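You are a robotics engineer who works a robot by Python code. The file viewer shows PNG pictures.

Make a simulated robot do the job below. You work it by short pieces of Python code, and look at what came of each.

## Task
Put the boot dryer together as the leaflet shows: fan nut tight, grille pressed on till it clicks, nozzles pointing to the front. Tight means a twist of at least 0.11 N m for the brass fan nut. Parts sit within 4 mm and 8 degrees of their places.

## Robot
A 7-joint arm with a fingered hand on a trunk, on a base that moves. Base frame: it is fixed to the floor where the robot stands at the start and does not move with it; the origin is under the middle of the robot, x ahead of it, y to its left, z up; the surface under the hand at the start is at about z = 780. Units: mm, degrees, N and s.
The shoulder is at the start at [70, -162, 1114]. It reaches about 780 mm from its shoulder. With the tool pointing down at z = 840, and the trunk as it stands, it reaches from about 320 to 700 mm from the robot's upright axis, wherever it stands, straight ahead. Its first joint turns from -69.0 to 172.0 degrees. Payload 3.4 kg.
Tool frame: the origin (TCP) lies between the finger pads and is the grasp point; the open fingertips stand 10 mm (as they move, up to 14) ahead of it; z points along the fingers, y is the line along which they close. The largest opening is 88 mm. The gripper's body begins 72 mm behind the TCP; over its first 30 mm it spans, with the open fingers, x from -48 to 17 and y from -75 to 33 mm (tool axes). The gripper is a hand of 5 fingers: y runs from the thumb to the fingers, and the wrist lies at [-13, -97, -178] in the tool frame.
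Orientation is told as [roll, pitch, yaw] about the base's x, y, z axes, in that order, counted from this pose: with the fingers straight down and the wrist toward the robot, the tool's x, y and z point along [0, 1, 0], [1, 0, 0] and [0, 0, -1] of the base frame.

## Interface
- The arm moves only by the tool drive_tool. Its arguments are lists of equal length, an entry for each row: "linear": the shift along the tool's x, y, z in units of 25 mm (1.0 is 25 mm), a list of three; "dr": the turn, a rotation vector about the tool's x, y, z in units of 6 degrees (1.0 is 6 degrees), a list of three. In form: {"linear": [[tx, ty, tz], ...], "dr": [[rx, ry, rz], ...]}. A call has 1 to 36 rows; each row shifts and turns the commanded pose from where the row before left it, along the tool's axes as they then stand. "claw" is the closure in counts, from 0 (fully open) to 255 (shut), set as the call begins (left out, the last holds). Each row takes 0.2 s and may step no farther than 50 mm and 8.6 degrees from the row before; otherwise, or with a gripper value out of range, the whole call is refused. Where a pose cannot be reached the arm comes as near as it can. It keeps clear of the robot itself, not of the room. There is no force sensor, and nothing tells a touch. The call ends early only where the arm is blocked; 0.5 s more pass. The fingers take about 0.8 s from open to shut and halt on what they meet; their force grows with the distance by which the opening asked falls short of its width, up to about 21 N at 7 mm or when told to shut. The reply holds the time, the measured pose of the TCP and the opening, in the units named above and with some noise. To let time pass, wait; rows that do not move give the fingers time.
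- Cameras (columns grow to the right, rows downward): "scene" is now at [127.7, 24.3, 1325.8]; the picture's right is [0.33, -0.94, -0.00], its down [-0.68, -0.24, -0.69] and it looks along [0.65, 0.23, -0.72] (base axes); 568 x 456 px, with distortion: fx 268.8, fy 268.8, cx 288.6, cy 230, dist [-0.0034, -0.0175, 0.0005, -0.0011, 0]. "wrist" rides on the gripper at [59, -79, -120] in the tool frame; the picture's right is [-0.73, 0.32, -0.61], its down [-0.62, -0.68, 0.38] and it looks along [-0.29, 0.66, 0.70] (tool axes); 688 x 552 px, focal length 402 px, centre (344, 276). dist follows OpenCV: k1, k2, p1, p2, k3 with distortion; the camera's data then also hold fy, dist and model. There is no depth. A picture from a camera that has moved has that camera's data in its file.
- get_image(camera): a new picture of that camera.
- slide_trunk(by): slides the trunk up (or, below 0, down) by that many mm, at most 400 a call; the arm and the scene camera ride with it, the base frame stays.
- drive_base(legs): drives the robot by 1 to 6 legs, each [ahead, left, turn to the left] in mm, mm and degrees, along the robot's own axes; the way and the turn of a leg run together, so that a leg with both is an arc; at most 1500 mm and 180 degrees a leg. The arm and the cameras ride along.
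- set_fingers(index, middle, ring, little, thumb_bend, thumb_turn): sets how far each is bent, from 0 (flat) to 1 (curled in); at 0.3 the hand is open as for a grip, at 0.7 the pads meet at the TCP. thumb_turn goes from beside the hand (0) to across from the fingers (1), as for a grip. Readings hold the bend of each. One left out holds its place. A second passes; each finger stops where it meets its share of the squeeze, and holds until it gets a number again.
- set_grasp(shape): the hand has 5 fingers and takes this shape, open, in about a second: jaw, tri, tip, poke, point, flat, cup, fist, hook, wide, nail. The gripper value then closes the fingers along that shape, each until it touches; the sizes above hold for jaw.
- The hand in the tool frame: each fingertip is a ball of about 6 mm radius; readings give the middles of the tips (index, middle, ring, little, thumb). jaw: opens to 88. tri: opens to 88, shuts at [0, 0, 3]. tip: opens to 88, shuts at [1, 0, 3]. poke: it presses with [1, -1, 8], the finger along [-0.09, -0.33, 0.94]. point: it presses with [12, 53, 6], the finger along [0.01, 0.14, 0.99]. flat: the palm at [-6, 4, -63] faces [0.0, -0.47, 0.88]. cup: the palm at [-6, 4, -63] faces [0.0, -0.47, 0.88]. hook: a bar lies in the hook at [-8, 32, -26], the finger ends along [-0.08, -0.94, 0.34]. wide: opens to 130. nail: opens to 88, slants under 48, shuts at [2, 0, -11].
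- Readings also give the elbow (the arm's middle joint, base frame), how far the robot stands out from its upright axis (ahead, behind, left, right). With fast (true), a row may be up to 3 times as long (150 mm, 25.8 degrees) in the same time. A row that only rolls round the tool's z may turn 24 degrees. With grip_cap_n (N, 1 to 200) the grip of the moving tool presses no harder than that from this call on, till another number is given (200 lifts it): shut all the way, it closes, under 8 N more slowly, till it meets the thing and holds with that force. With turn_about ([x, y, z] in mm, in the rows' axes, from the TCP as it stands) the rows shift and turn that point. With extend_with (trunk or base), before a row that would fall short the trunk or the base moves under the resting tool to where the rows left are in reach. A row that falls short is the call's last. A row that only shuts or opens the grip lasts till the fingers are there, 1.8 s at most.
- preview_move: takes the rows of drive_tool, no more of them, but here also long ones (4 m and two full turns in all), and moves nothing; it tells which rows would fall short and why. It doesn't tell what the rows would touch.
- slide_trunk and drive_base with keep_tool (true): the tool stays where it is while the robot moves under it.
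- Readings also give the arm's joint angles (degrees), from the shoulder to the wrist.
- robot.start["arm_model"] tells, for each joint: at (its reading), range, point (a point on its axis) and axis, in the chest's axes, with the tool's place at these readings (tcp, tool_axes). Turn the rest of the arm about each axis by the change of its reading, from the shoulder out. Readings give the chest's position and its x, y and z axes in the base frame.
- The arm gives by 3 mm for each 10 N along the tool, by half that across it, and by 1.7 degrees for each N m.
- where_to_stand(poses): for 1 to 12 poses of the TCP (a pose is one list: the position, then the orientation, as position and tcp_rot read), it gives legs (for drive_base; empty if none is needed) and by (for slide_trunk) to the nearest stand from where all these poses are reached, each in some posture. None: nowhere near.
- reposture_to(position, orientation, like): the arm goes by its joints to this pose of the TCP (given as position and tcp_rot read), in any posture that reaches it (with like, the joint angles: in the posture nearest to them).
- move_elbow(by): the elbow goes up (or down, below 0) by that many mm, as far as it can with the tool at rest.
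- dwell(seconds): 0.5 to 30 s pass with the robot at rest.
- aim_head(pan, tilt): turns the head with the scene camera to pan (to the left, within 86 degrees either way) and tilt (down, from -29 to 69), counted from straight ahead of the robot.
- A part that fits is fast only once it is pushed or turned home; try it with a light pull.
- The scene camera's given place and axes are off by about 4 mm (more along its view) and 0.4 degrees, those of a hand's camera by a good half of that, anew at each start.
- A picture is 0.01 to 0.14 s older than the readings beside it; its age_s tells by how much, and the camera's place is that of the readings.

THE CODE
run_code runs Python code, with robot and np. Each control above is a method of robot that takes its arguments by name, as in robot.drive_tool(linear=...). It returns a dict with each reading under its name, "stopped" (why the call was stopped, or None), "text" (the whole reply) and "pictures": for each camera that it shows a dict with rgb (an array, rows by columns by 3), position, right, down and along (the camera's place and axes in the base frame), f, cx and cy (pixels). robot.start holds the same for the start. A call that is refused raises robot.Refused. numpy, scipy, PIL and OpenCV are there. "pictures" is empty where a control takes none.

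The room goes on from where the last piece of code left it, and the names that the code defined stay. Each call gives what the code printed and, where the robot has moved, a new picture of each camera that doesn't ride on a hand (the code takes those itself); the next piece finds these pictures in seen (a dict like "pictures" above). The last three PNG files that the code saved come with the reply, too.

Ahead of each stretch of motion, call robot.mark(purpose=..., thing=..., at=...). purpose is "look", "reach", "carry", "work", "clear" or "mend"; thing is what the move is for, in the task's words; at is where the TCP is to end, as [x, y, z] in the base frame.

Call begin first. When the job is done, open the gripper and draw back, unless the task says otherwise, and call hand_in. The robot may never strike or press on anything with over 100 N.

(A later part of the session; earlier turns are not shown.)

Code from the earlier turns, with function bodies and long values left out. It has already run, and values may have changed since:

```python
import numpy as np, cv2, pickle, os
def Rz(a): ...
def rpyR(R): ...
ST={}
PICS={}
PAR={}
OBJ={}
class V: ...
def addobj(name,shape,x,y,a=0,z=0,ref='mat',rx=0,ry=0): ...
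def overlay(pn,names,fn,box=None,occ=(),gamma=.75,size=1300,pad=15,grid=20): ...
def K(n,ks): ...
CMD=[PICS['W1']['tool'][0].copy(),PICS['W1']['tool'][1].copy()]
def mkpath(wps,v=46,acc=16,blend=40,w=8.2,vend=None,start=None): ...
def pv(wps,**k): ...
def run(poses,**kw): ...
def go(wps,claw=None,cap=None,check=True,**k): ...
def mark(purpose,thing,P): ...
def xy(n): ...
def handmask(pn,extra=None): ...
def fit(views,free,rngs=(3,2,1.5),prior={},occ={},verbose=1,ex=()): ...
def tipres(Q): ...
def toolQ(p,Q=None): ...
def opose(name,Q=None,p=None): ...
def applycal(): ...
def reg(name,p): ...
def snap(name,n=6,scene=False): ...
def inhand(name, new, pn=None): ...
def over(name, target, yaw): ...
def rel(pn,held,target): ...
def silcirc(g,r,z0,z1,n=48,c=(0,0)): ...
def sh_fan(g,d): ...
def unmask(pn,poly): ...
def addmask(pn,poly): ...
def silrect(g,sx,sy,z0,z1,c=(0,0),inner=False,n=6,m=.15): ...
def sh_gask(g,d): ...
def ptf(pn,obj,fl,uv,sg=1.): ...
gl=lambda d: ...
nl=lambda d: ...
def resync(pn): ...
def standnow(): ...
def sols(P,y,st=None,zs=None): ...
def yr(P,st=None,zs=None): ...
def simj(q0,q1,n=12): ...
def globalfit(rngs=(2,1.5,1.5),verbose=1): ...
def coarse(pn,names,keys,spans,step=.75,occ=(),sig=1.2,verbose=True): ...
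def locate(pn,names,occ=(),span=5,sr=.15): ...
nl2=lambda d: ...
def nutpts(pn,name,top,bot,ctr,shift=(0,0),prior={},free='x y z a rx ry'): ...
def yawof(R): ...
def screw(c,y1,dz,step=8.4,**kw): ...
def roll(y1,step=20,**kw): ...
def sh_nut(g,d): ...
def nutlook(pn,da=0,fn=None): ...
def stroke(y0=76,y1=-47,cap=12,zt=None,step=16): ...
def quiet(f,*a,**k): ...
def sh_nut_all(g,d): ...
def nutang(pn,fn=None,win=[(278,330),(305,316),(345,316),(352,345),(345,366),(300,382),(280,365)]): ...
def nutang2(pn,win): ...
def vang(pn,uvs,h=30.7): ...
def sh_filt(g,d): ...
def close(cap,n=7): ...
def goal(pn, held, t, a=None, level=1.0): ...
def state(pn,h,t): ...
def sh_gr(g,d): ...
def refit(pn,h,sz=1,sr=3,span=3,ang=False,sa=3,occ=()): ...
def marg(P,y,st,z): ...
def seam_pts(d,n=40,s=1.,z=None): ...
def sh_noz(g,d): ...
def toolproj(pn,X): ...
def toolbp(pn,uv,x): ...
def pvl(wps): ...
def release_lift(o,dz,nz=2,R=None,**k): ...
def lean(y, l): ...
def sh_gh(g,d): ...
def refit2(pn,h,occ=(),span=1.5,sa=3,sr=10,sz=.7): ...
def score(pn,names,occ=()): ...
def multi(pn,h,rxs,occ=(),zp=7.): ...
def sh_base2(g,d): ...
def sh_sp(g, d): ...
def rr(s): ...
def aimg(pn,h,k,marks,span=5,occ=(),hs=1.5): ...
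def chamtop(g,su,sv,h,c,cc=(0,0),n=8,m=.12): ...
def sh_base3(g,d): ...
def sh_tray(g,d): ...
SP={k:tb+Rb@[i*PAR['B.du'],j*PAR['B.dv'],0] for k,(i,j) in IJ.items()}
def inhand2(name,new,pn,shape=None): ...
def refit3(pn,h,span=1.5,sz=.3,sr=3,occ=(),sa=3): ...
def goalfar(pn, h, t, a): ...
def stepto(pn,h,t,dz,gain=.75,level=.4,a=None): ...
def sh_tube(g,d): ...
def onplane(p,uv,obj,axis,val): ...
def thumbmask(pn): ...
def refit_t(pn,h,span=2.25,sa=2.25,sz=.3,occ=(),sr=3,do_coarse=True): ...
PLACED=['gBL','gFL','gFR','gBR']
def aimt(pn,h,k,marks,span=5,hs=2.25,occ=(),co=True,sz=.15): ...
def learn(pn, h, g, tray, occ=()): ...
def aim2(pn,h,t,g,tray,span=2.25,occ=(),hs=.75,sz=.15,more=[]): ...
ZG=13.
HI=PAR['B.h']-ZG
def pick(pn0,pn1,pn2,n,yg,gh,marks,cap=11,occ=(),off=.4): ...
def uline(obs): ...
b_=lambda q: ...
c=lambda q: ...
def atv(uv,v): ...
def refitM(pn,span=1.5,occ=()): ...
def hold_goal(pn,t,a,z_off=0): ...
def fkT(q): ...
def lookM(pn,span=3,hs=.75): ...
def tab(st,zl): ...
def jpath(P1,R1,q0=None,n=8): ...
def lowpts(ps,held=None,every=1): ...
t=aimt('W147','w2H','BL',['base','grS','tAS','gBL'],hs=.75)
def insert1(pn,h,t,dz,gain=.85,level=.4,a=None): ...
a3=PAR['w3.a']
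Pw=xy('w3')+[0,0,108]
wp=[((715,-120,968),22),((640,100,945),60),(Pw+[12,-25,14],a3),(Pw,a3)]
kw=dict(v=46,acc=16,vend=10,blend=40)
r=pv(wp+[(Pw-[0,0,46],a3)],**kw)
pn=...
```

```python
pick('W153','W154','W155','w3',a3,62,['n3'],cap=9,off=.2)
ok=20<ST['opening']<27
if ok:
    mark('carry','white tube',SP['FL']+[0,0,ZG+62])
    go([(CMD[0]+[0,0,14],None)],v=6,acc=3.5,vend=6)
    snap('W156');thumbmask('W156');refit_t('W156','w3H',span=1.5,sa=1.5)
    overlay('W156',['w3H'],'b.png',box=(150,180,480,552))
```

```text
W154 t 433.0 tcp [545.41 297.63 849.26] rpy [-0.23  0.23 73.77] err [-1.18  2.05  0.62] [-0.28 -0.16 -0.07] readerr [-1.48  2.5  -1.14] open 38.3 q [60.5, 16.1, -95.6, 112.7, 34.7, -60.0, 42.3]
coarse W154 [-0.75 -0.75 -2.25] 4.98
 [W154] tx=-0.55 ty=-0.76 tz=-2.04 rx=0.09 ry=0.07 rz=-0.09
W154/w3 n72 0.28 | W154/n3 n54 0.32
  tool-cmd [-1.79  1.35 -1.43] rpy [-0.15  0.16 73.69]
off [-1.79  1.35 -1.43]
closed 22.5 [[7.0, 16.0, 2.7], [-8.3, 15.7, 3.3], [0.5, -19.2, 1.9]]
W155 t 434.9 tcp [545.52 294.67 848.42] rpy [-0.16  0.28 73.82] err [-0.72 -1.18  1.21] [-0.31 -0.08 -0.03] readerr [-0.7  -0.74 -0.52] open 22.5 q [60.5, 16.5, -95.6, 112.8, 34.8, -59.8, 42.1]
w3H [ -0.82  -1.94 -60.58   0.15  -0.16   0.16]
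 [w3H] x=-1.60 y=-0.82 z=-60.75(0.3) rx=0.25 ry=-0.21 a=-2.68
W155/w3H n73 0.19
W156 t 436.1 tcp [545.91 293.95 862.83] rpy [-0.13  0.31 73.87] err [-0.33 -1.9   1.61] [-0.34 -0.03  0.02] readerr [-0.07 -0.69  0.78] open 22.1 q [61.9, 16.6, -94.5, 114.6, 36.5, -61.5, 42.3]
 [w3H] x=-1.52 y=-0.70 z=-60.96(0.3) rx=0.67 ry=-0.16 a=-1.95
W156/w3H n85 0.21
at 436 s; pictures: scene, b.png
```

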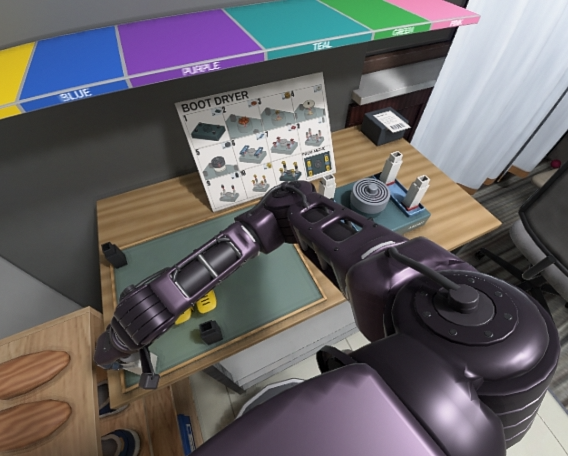

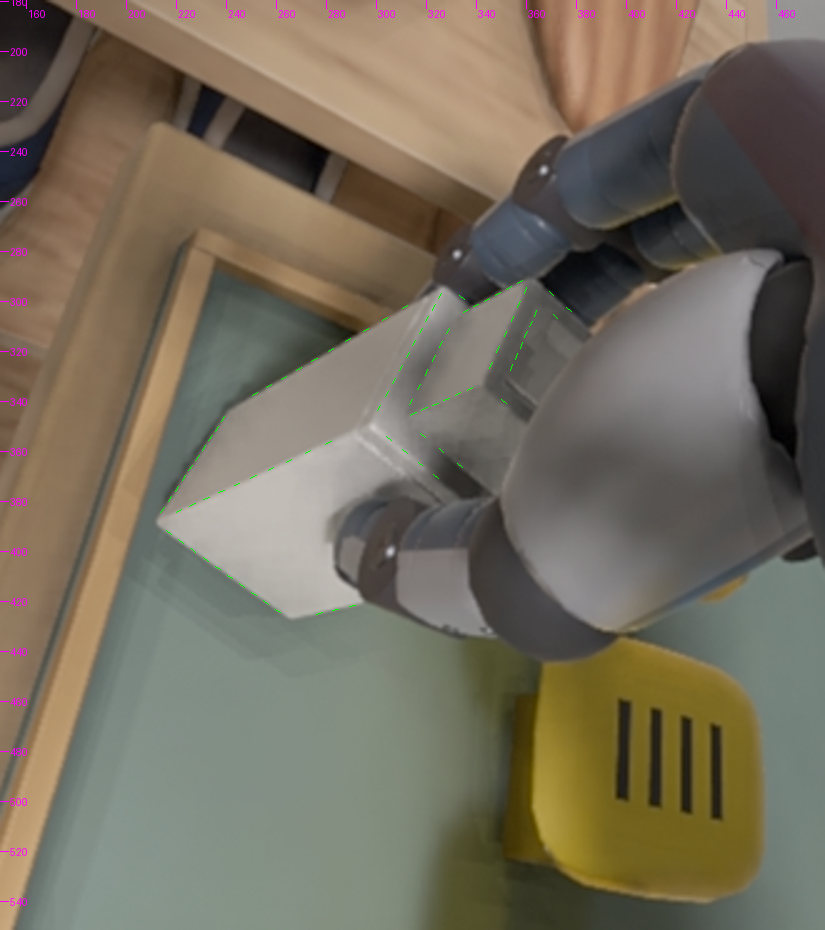

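```python
resync('W156')
tFL=SP['FL']+[0,0,ZG]
P,R=goalfar('W156','w3H',tFL+[0,0,HI+25],PAR['base.a']);print(P,rpyR(R))
wp=[((548,290,935),74),((655,130,952),60),((690,-60,965),28),(P+[0,8,10],R),(P,R)]
kw=dict(v=42,acc=13,vend=9,blend=30)
r=pv(wp+[(P-[0,0,48],R)],**kw)
if 'every row' in r['text']:
    go(wp,**kw);snap('W157');pn='W157'
    t=aimt(pn,'w3H','FL',['base','grS','tAS','gFL','wBL'],hs=.75)
    learn(pn,'w3H','gFL','tAS')
    overlay(pn,['w3H','base','grS','tAS','gFL','sFL','wBL'],'a.png',box=(100,150,480,552),occ=PLACED)
```

```text
[ 644.2  -220.31  954.57] [-0.67  0.16  1.89]
20 rows: every row is in reach
fingertips at the last pose, as now bent (base frame): [[690.0, -53.0, 905.0], [694.0, -67.0, 906.0], [677.0, -85.0, 964.0], [679.0, -94.0, 968.0], [657.0, -69.0, 907.0]]
W157 t 440.9 tcp [ 642.15 -217.88  956.41] rpy [-0.98 -0.04  1.92] err [-2.04  2.43  1.84] [-0.31 -0.21  0.03] readerr [-1.32  2.29  0.63] open 22.1 q [64.9, 105.7, -84.8, 130.2, 51.7, -44.5, 52.1]
 [w3H] x=-2.53 y=-1.42 z=-60.99 rx=-0.46 ry=0.90 a=-1.74
W157/w3H n87 0.24
coarse W157 [ 0.25 -1.25 -0.5 ] 5.53
 [W157] tx=0.20(0.3) ty=-1.90 tz=-0.37(0.3) rx=0.07 ry=-0.06 rz=0.02
W157/base n43 0.20 | W157/grS n81 0.16 | W157/tAS n23 0.68 | W157/gFL n77 0.31 | W157/wBL n99 0.32
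  tool-cmd [-1.7   0.69  1.49] rpy [-0.92 -0.1   1.93]
 [sFL] x=-51.65 y=104.77
W157/sFL n55 0.27
  spigot shift 0.15 0.02
  to target [  2.55   0.34 -46.43] tilt/yaw [-1.4   0.76  0.18] tips 
 [gFL] x=-51.44 y=104.29 z=3.59(0.3) a=0.72(0.3) [tAS] x=-0.26 y=104.29 a=0.59 [grL] x=0.24 y=-0.19(0.3) z=25.70(0.3)
W157/gFL n76 0.30 | W157/tAS n31 0.24 | W157/grL n81 0.10
at 441 s; pictures: scene, a.png
```

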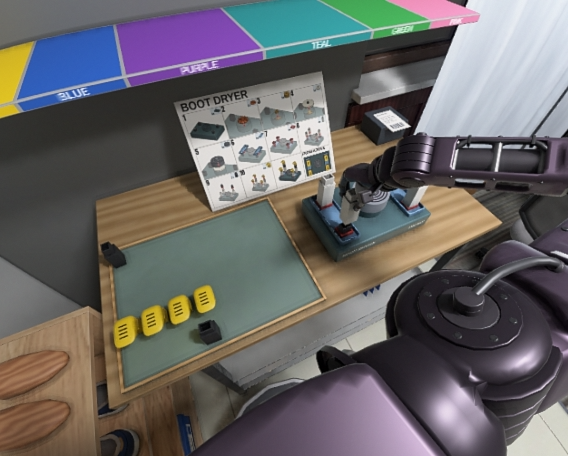

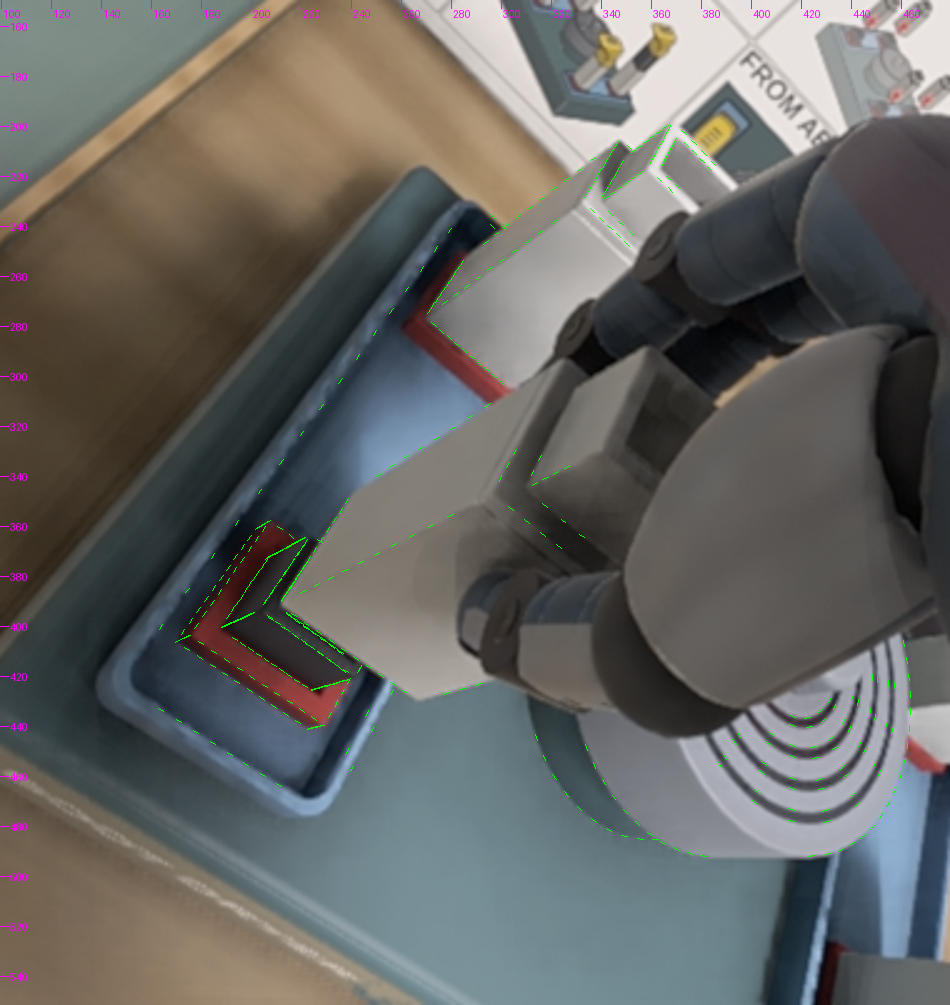

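```python
P,R=stepto('W157','w3H',t,HI+3,gain=.8,level=.6)
go([(P+[0,0,6],R),(P,R)],v=9,acc=6,vend=3,blend=4)
snap('W158');aim2('W158','w3H',t,'gFL','tAS',more=['sFL','wBL'])
overlay('W158',['w3H','grL','tAS','gFL','sFL'],'a.png',box=(100,280,440,552),occ=PLACED+['base'])
```

```text
W158 t 442.3 tcp [ 644.47 -219.33  934.1 ] rpy [-0.26 -0.36  1.36] err [-1.29  1.62  2.95] [-0.42 -0.05 -0.29] readerr [-1.4   1.85  2.35] open 22.1 q [63.9, 104.0, -88.9, 128.2, 45.8, -40.8, 56.7]
 [w3H] x=-2.54 y=-1.54 z=-61.03 rx=-0.47 ry=0.86 a=-1.53
W158/w3H n87 0.20
coarse W158 [ 0.   -0.75 -0.75] 5.62
 [W158] tx=0.20(0.3) ty=-1.42 tz=-0.95(0.3) rx=0.06 ry=-0.06 rz=0.01
W158/gFL n78 0.25 | W158/tAS n28 0.38 | W158/grL n72 0.12 | W158/sFL n10 0.33 | W158/wBL n94 0.28
  tool-cmd [-0.96  0.36  2.02] rpy [-0.2  -0.42  1.37]
  to target [ -0.05   0.63 -23.46] tilt/yaw [-0.68  0.42 -0.17] tips
at 442 s; pictures: scene, a.png
```

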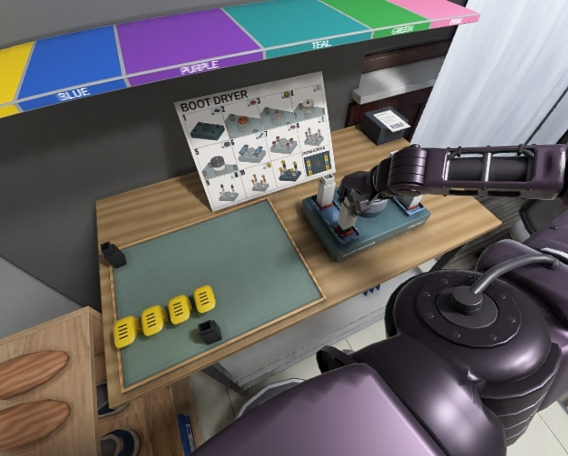

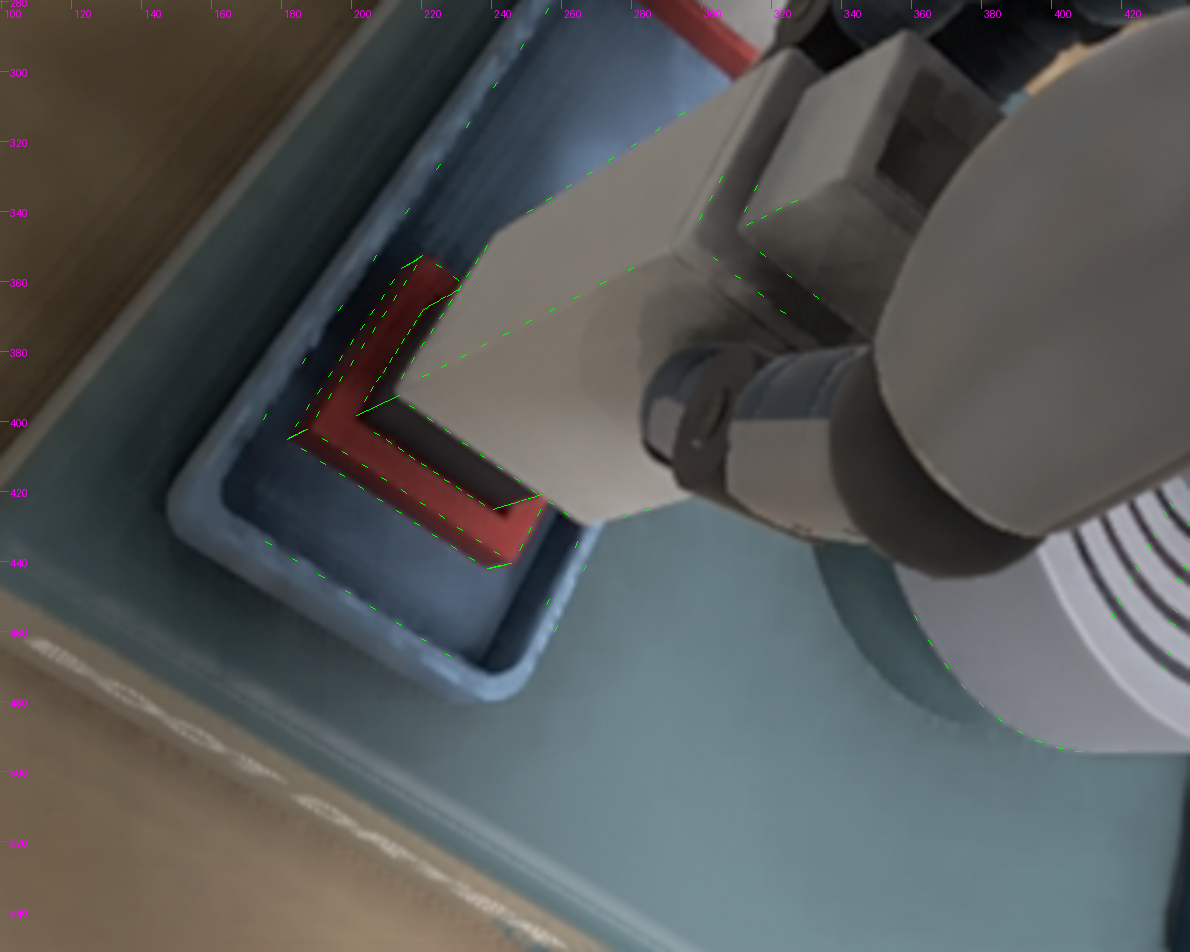

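```python
insert1('W158','w3H',t,HI-5,gain=.8)
snap('W159');aim2('W159','w3H',t,'gFL','tAS',span=2.25,more=['wBL'])
d=rel('W159','w3H',t);print(d)
if d[2]>-16.3 and np.abs(d[:2]).max()<1.3:
    go([(CMD[0]+[d[0]*.5,d[1]*.5,d[2]-2.5],None)],v=6,acc=4,vend=2.5)
    snap('W160');aim2('W160','w3H',t,'gFL','tAS',span=2.25,more=['wBL']);pn='W160'
else: pn='W159'
overlay(pn,['w3H','grL','tAS','gFL'],'a.png',box=(100,280,440,552),occ=PLACED+['base'])
```

```text
W159 t 443.8 tcp [ 646.15 -218.74  925.98] rpy [ 0.33 -0.49  1.41] err [0.61 1.98 3.32] [-0.09 -0.   -0.33] readerr [-0.76  1.22  2.73] open 22.1 q [63.5, 103.5, -90.5, 127.5, 43.7, -39.1, 58.4]
 [w3H] x=-2.80 y=-1.39 z=-61.08 rx=-0.29 ry=1.12 a=-1.49
W159/w3H n89 0.23
coarse W159 [-0.75 -1.5   0.  ] 5.65
 [W159] tx=-1.13(0.3) ty=-1.81 tz=-0.62(0.3) rx=0.06 ry=-0.08 rz=-0.00
W159/gFL n75 0.25 | W159/tAS n30 0.44 | W159/grL n64 0.14 | W159/wBL n92 0.31
  tool-cmd [-0.37  0.28  2.75] rpy [ 0.38 -0.57  1.41]
  to target [ -0.31  -0.27 -15.64] tilt/yaw [ 0.08  0.55 -0.08] tips 
[ -0.31  -0.27 -15.64]
W160 t 445.0 tcp [ 644.59 -219.17  910.22] rpy [ 0.32 -0.66  1.32] err [-0.8   1.69  5.7 ] [-0.1  -0.17 -0.42] readerr [-2.02  1.9   4.77] open 21.9 q [63.0, 102.0, -93.3, 126.2, 38.7, -37.3, 62.2]
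 [w3H] x=-2.46 y=-1.51 z=-61.06 rx=0.04 ry=1.17 a=-1.39
W160/w3H n91 0.19
coarse W160 [ 0.   -0.75  0.  ] 5.55
 [W160] tx=-0.96(0.3) ty=-1.45 tz=-0.79(0.3) rx=-0.00 ry=-0.12 rz=0.19
W160/gFL n44 0.45 | W160/tAS n29 0.49 | W160/grL n48 0.20 | W160/wBL n92 0.26
  tool-cmd [-1.31  0.51  5.08] rpy [ 0.31 -0.78  1.51]
  to target [ 0.23 -0.19  0.15] tilt/yaw [0.34 0.4  0.13] tips
at 445 s; pictures: scene, a.png
```

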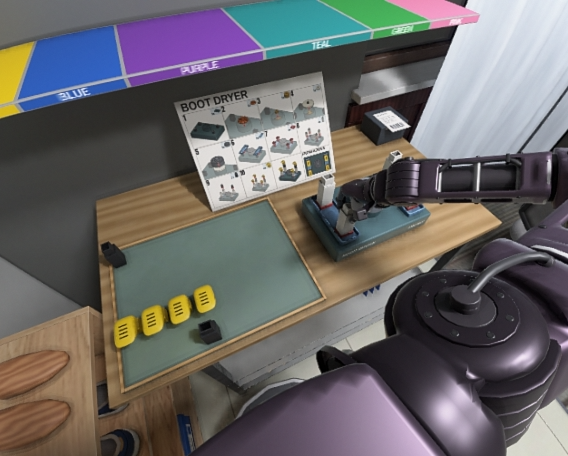

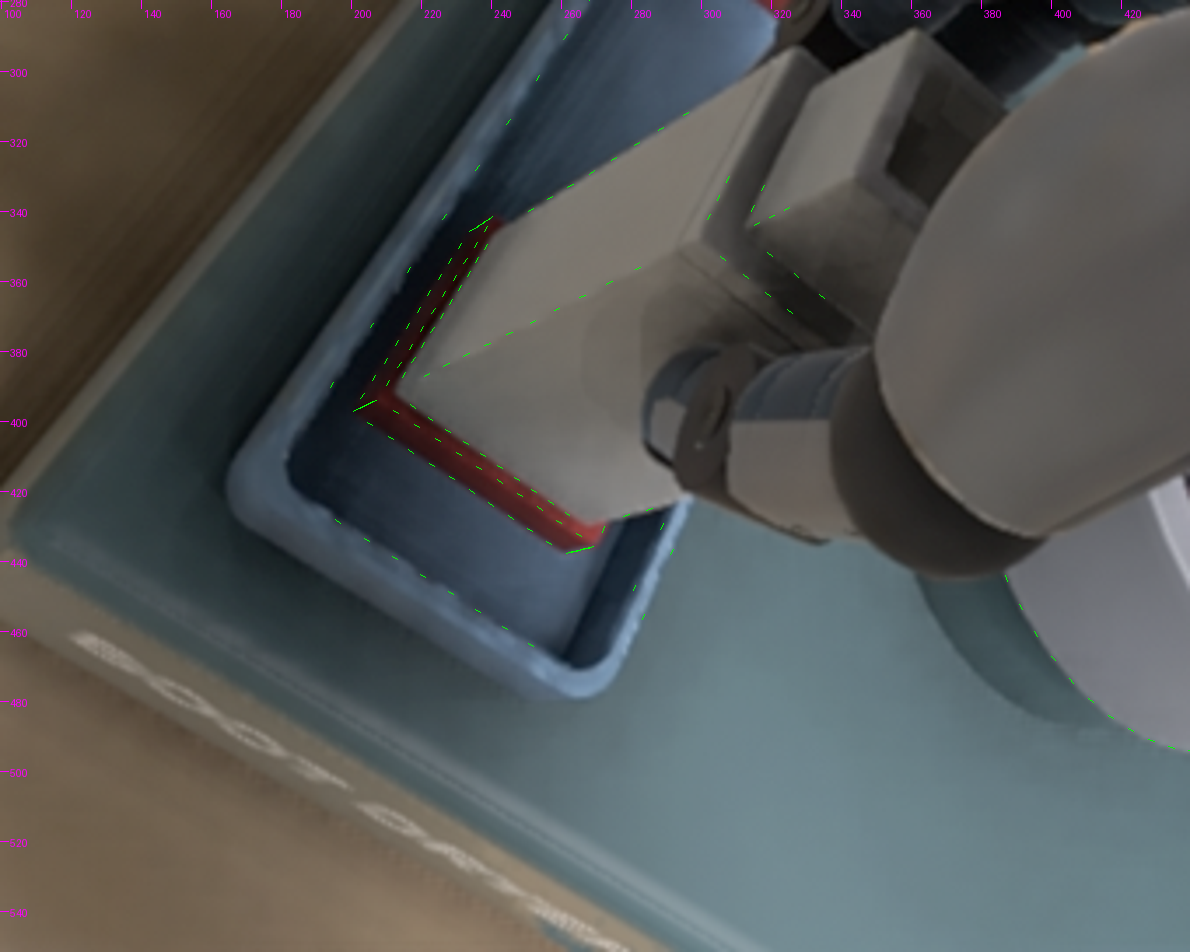

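```python
addobj('wFL','Wt',-PAR['B.du'],PAR['B.dv'],0,ZG,ref='base');PLACED.append('wFL')
mark('clear','white tube',CMD[0]+[0,0,54])
release_lift(38,54,nz=2,v=30,acc=12,vend=22)
snap('W161');pn='W161';handmask(pn);locate(pn,['gFL','tAS','grL','wBL'],occ=['wFL','base'],span=2.25);resync(pn)
fit({pn:['wFL']},K('wFL','x y a rx ry'),rngs=(2.5,1.5),prior={'wFL.x':(-51.8,.5),'wFL.y':(104.7,.5)})
overlay(pn,['wFL','grL','tAS','gFL','wBL'],'b.png',box=(100,150,560,552),occ=['base'])
ak=PAR['k2.a']+180;Rk=lean(ak,25);Pk=xy('k2')+Rz(ak)@[0,1.2,42]
wp=[((672,-130,968),lean(15,3)),((770,150,935),lean(68,16)),(Pk+[-12,-25,62],Rk),(Pk+[0,0,48],Rk)]
kw=dict(v=46,acc=16,vend=10,blend=40)
lowpts(mkpath(wp,**kw),every=2)
r=pv(wp+[(Pk,Rk)],**kw)
if 'every row' in r['text']:
    mark('reach','black extension',Pk)
    go(wp,**kw);snap('W162');pn='W162'
    locate(pn,['k2'],span=4)
    overlay(pn,['k2'],'a.png',box=(0,0,688,552))
```

```text
W161 t 447.2 tcp [ 644.54 -219.31  961.22] rpy [ 0.32 -0.66  1.29] err [-0.85  1.55  2.7 ] [-0.09 -0.17 -0.46] readerr [-0.85  1.21  2.67] open 38.9 q [65.5, 106.5, -84.5, 129.9, 53.4, -43.4, 51.5]
coarse W161 [ 0.   -0.75  0.  ] 5.55
 [W161] tx=-0.39(0.4) ty=-1.33 tz=-0.19(0.3) rx=0.03 ry=-0.03 rz=0.17
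W161/gFL n51 0.35 | W161/tAS n46 0.51 | W161/grL n83 0.21 | W161/wBL n98 0.28
  tool-cmd [-1.02  0.53  2.52] rpy [ 0.36 -0.69  1.45]
 [wFL] x=-51.78 y=105.03 a=-0.13(0.3) rx=0.38 ry=0.33
W161/wFL n109 0.26
[ 647. -210.  962.] hand low [ 627. -211.  953.] maxu 686.0 
[ 667. -146.  966.] hand low [ 687. -136.  957.] maxu 711.0 
[695. -65. 960.] hand low [677. -75. 951.] maxu 744.0 
[723.  16. 951.] hand low [709.   1. 941.] maxu 773.0 
[751.  97. 941.] hand low [759. 117. 931.] maxu 797.0 
[780. 177. 927.] hand low [783. 198. 917.] maxu 816.0 
[807. 257. 904.] hand low [807. 279. 893.] maxu 831.0 
[827. 310. 886.] hand low [824. 331. 875.] maxu 842.0 
[835. 327. 877.] hand low [832. 348. 866.] maxu 850.0 
18 rows: every row is in reach
fingertips at the last pose, as now bent (base frame): [[726.0, 535.0, 821.0], [738.0, 538.0, 827.0], [739.0, 507.0, 878.0], [745.0, 507.0, 886.0], [747.0, 488.0, 825.0]]
W162 t 451.7 tcp [836.6  328.   875.63] rpy [-25.08   0.26  93.97] err [ 1.54  0.66 -1.01] [-0.26 -0.1  -0.48] readerr [ 1.37  1.26 -2.14] open 38.9 q [71.3, -0.5, -86.3, 40.5, 88.0, -36.2, -57.1]
coarse W162 [-1. -1. -1.] 4.96
 [W162] tx=-1.02(0.4) ty=-1.11(0.4) tz=-1.23 rx=0.18 ry=-0.13 rz=-0.14
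W162/k2 n111 0.30
  tool-cmd [ 0.91 -0.42 -1.75] rpy [-25.22   0.09  93.83]
at 452 s; pictures: scene, b.png, a.png
```

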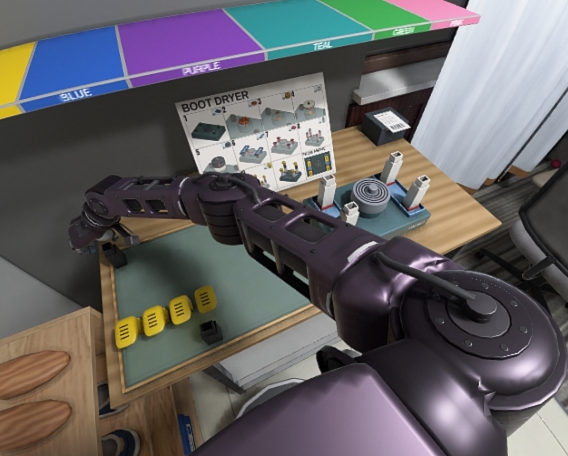

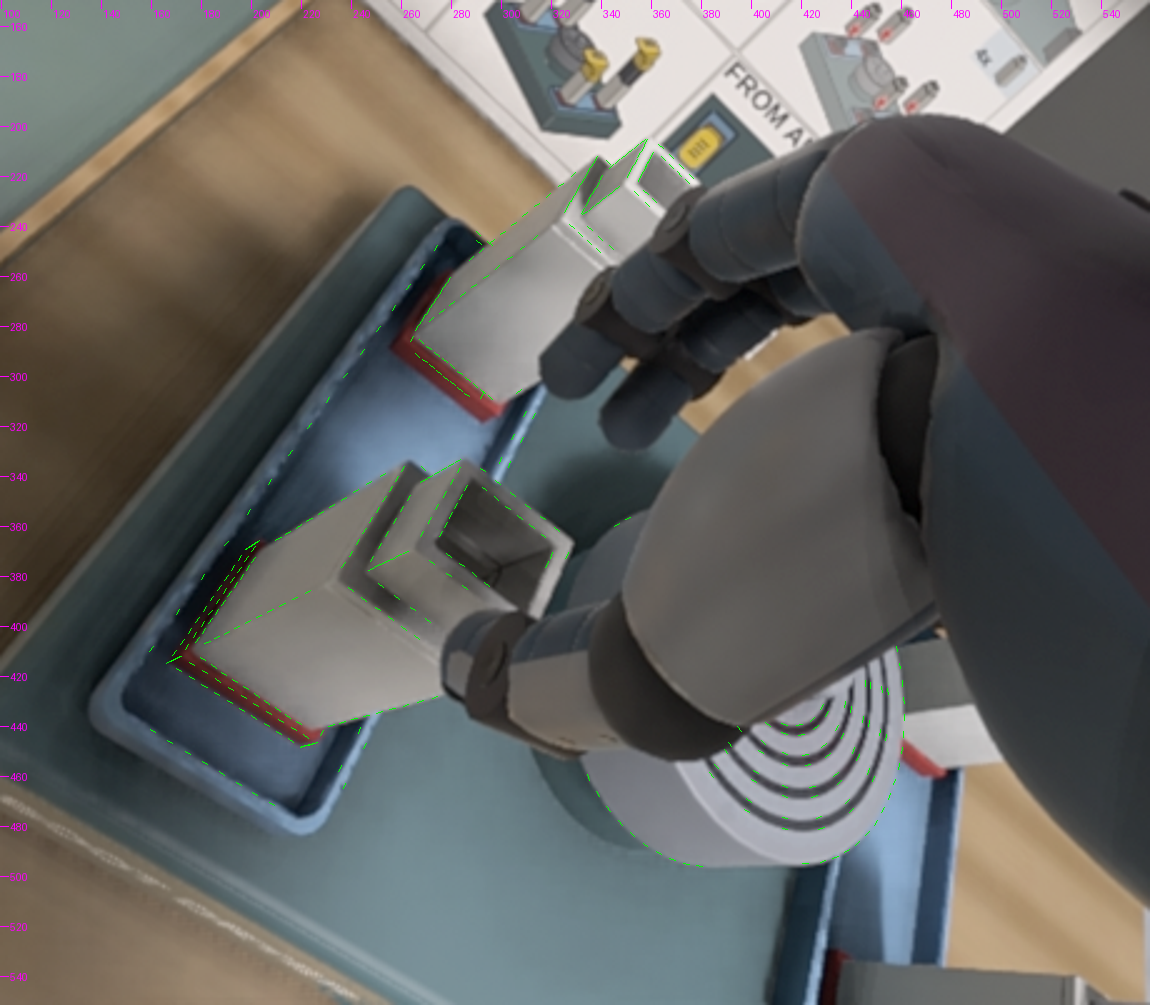

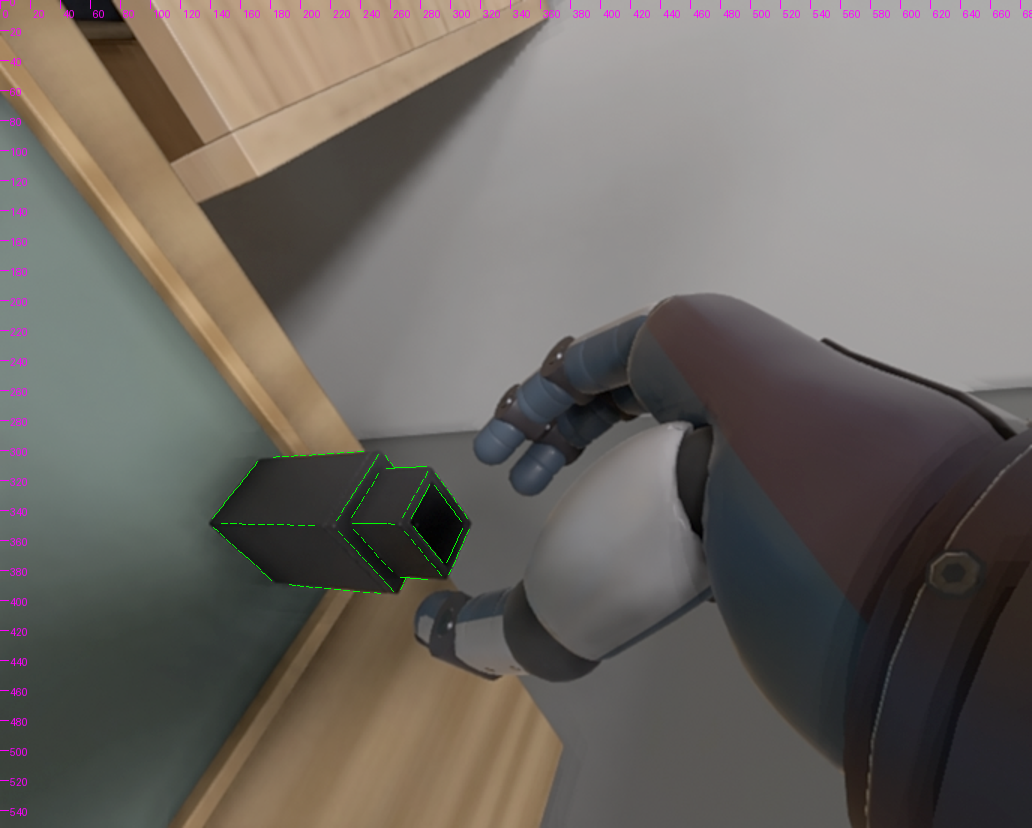

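```python
fit({'W162':['k2']},K('k2','x y a'),rngs=(2,1.5))
def pickR(pn0,pn1,pn2,n,Rg,Pg,marks,cap=9,occ=()):
    resync(pn0)
    go([(np.r_[Pg[:2],max(CMD[0][2]-12,Pg[2]+10)],Rg),(Pg,Rg)],v=16,acc=9,vend=5,blend=6)
    snap(pn1);thumbmask(pn1);locate(pn1,[n]+marks,span=3,occ=occ)
    d=PICS[pn1]['tool'][0]-Pg;print('off',d);assert np.abs(d[:2]).max()<3.5
    resync(pn1)
    P=CMD[0]-np.r_[d[:2],0]*(.7 if np.abs(d[:2]).max()>.9 else 0)
    r=run([(P,CMD[1].copy())]*7,claw=255,grip_cap_n=cap);print('closed',ST['opening'],[ST['fingertips'][i] for i in(0,1,4)])
    snap(pn2);thumbmask(pn2)
    inhand2(n,n+'H',pn1);refit_t(pn2,n+'H')
ak=PAR['k2.a']+180;Rk=lean(ak,25);Pk=xy('k2')+Rz(ak)@[0.2,1.2,42]
pickR('W162','W163','W164','k2',Rk,Pk,[])
if 20<ST['opening']<27:
    mark('carry','black extension',SP['BR']+[0,0,ZG+74+42])
    go([(CMD[0]+[0,0,14],None)],v=6,acc=3.5,vend=6)
    snap('W165');thumbmask('W165');refit_t('W165','k2H',span=1.5,sa=1.5)
    overlay('W165',['k2H'],'b.png',box=(150,180,480,480))
```

```text
[k2] x=836.24 y=327.44 a=-84.75(0.3)
W162/k2 n109 0.24
W163 t 453.3 tcp [836.45 327.71 828.72] rpy [-24.95   0.09  95.04] err [1.43 0.18 0.07] [-0.1   0.04 -0.2 ] readerr [ 1.06  0.95 -1.24] open 38.9 q [65.9, -7.8, -79.2, 23.4, 94.3, -35.4, -77.0]
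coarse W163 [-0.75  0.   -0.75] 4.68
 [W163] tx=-0.40(0.5) ty=0.52(0.5) tz=-1.29(0.3) rx=-0.00 ry=-0.02 rz=0.01
W163/k2 n46 0.08
  tool-cmd [ 1.04  0.72 -1.18] rpy [-24.97   0.1   95.06]
off [ 1.04  0.72 -1.18]
closed 22.7 [[7.1, 15.8, 3.9], [-7.3, 16.3, 3.4], [-0.2, -20.1, 2.6]]
W164 t 455.3 tcp [836.58 327.95 829.9 ] rpy [-24.98   0.16  95.  ] err [1.25 0.21 2.44] [-0.16  0.   -0.25] readerr [ 1.58 -0.08  0.54] open 22.7 q [65.9, -7.1, -79.6, 24.7, 93.8, -35.3, -75.9]
k2H [  -0.75   17.14  -37.05   24.97   -0.1  -179.83]
 [k2H] x=-2.50(0.3) y=17.58 z=-37.19(0.3) rx=25.05 ry=0.45(0.3) a=-182.23(0.4)
W164/k2H n53 0.19
W165 t 456.4 tcp [836.08 326.96 843.05] rpy [-24.88   0.2   95.01] err [ 0.74 -0.79  1.59] [-0.21  0.1  -0.23] readerr [0.49 0.08 1.14] open 22.6 q [67.3, -3.9, -82.1, 32.1, 90.5, -35.6, -68.0]
 [k2H] x=-2.16 y=17.07 z=-37.36(0.3) rx=24.23 ry=0.43 a=-181.26(0.3)
W165/k2H n63 0.23
at 456 s; pictures: scene, b.png
```

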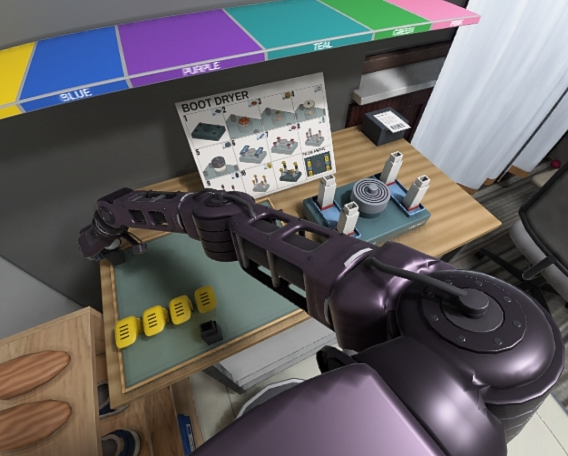

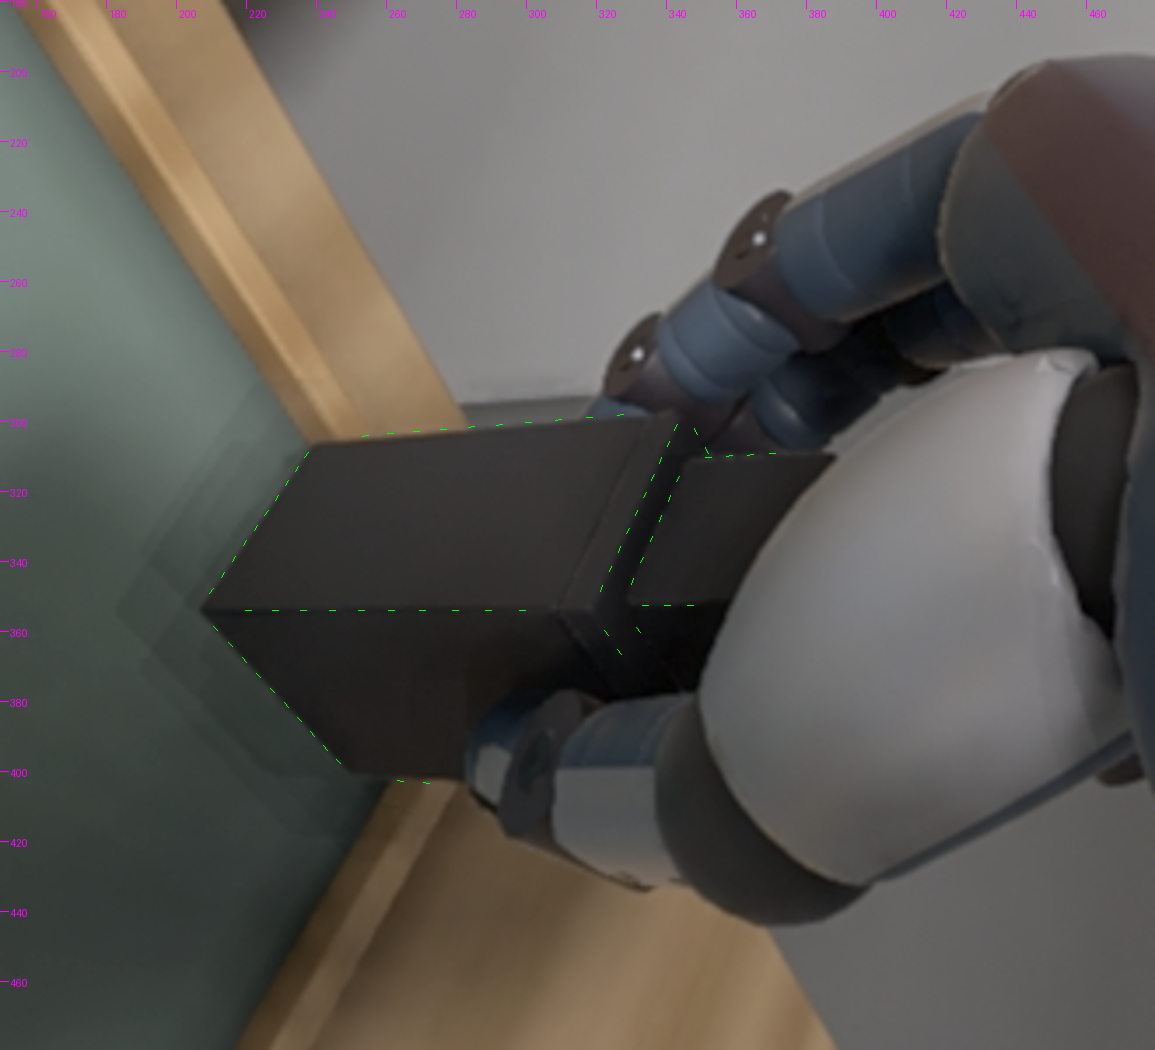

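```python
resync('W165')
def topof(n):
    R,t=opose(n);return t+R[:,2]*PAR[OBJ[n]['shape']+'.h']
HP=17.8
t=topof('wBR');P,R=goalfar('W165','k2H',t+[0,0,HP+25],180+PAR['base.a']);print(t,P,rpyR(R))
wp=[((822,305,895),Rk),((765,70,995),lean(60,25)),((740,-210,1020),lean(20,25)),(P+[0,12,10],R),(P,R)]
kw=dict(v=44,acc=13,vend=9,blend=35)
r=pv(wp+[(P-[0,0,46],R)],**kw)
if 'every row' in r['text']:
    go(wp,**kw);snap('W166');pn='W166'
    overlay(pn,['k2H','wBR','grL','tBS','gBR'],'a.png',box=(0,0,688,552),occ=['wFR'])
```

```text
[ 745.94 -431.44  922.66] [ 747.82 -431.63 1006.55] [-24.23  -0.41   1.29]
24 rows: every row is in reach
fingertips at the last pose, as now bent (base frame): [[838.0, -237.0, 957.0], [841.0, -249.0, 962.0], [818.0, -244.0, 1021.0], [820.0, -251.0, 1029.0], [806.0, -251.0, 960.0]]
W166 t 462.3 tcp [ 746.49 -430.48 1009.87] rpy [-24.45  -0.81   1.19] err [-1.33  1.15  3.32] [-0.21 -0.4  -0.11] readerr [-1.98  1.58  2.75] open 22.5 q [75.6, 95.4, -81.3, 86.6, 63.8, -48.0, 5.1]
at 462 s; pictures: scene, a.png
```

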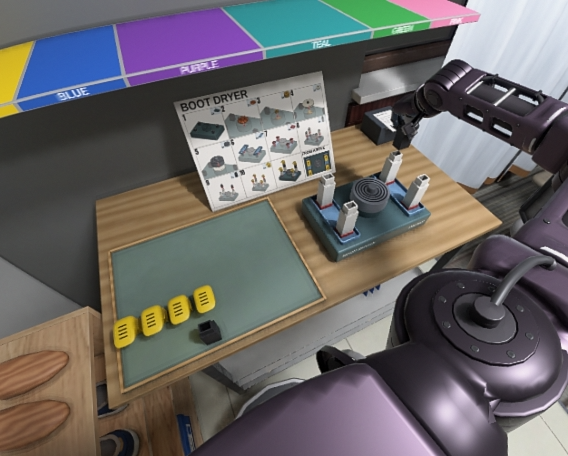

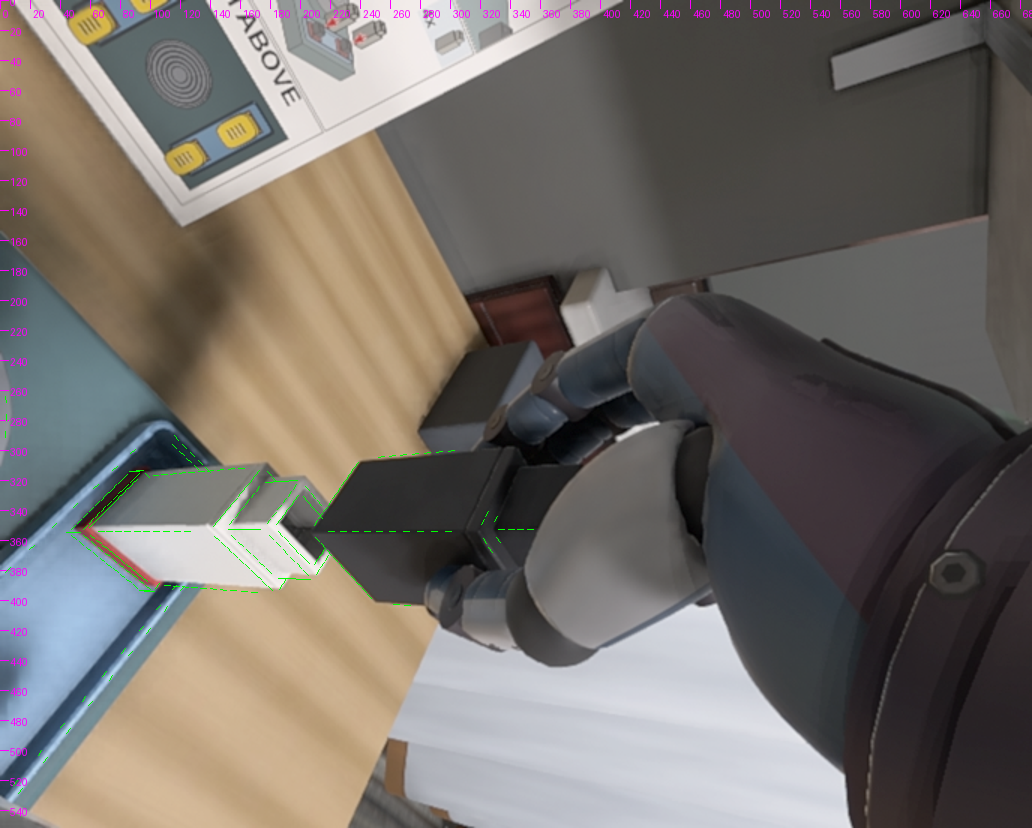

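```python
def aimk(pn,h,w,marks,occ=(),span=3,hs=.75,sz=.2,sr=.12):
    thumbmask(pn);refit_t(pn,h,span=hs,sa=hs,sz=sz);handmask(pn)
    locate(pn,[w]+marks,occ=[h]+list(occ),span=span,sr=sr)
    t=topof(w);state(pn,h,t);return t
t=aimk('W166','k2H','wBR',['gBR','tBS','grL'],occ=['wFR'])
overlay('W166',['k2H','wBR','grL','tBS','gBR'],'a.png',box=(0,250,400,552),occ=['wFR'],size=1500)
print({k:round(v,2) for k,v in PAR.items() if k.startswith(('Kt.','wBR.'))})
```

```text
[k2H] x=-2.28 y=16.64 z=-37.39 rx=23.49 ry=0.16 a=-180.67(0.3)
W166/k2H n57 0.17
coarse W166 [-2.25  0.   -0.75] 5.4
 [W166] tx=-0.71 ty=-1.07(0.3) tz=-1.34 rx=0.11 ry=0.18 rz=-0.08
W166/wBR n127 0.26 | W166/gBR n68 0.23 | W166/tBS n24 0.30 | W166/grL n5 0.09
  tool-cmd [-2.44  0.12  1.54] rpy [-24.34  -0.63   1.1 ]
  to target [  2.39   0.36 -44.48] tilt/yaw [   0.85    0.49 -179.6 ] tips 
{'Kt.su': 26.95, 'Kt.sv': 32.9, 'Kt.h': 53.8, 'Kt.pu': 19.6, 'Kt.pv': 25.5, 'Kt.hp': 17.9, 'Kt.t': 2.9, 'wBR.x': 51.6, 'wBR.y': -104.35, 'wBR.z': 13.0, 'wBR.a': 0.21, 'wBR.rx': 0.34, 'wBR.ry': 0.17}
at 462 s; pictures: a.png
```

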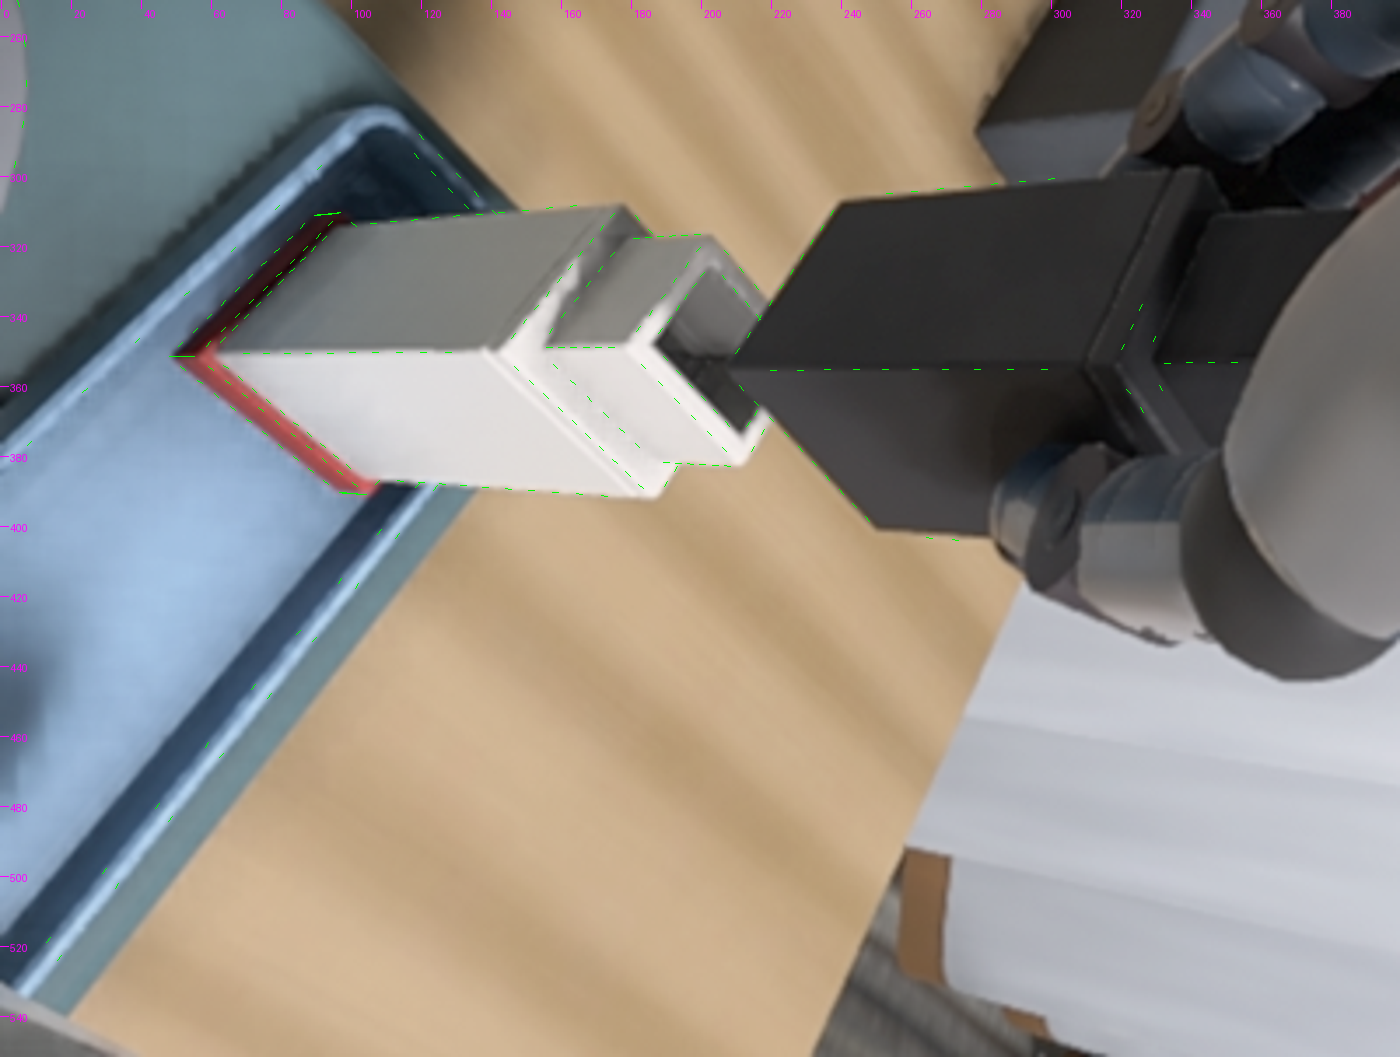

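```python
P,R=stepto('W166','k2H',t,HP+3,gain=.8,level=.6)
go([(P+[0,0,6],R),(P,R)],v=9,acc=6,vend=3,blend=4)
snap('W167');t=aimk('W167','k2H','wBR',['gBR','tBS','grL'],occ=['wFR'],span=2.25)
overlay('W167',['k2H','wBR','grL','tBS','gBR'],'a.png',box=(0,250,400,552),occ=['wFR'],size=1500)
```

```text
W167 t 463.6 tcp [ 747.2  -430.07  984.91] rpy [-23.65  -0.5    0.7 ] err [-2.74  1.65  2.05] [ 0.07 -0.37 -0.13] readerr [-2.91  1.89  2.24] open 22.5 q [73.3, 94.2, -83.4, 85.0, 63.3, -44.2, 7.5]
 [k2H] x=-2.18 y=16.65 z=-37.42 rx=23.49 ry=0.14 a=-180.63(0.3)
W167/k2H n58 0.23
coarse W167 [-0.75 -0.75 -0.75] 5.62
 [W167] tx=0.28 ty=-1.09 tz=-0.50(0.3) rx=0.05 ry=0.12 rz=-0.09
W167/wBR n100 0.35 | W167/gBR n68 0.21 | W167/tBS n27 0.24 | W167/grL n14 0.28
  tool-cmd [-2.8   0.52  1.28] rpy [-23.6   -0.37   0.61]
  to target [  0.72  -0.5  -20.5 ] tilt/yaw [  0.1    0.24 179.95] tips
at 464 s; pictures: scene, a.png
```

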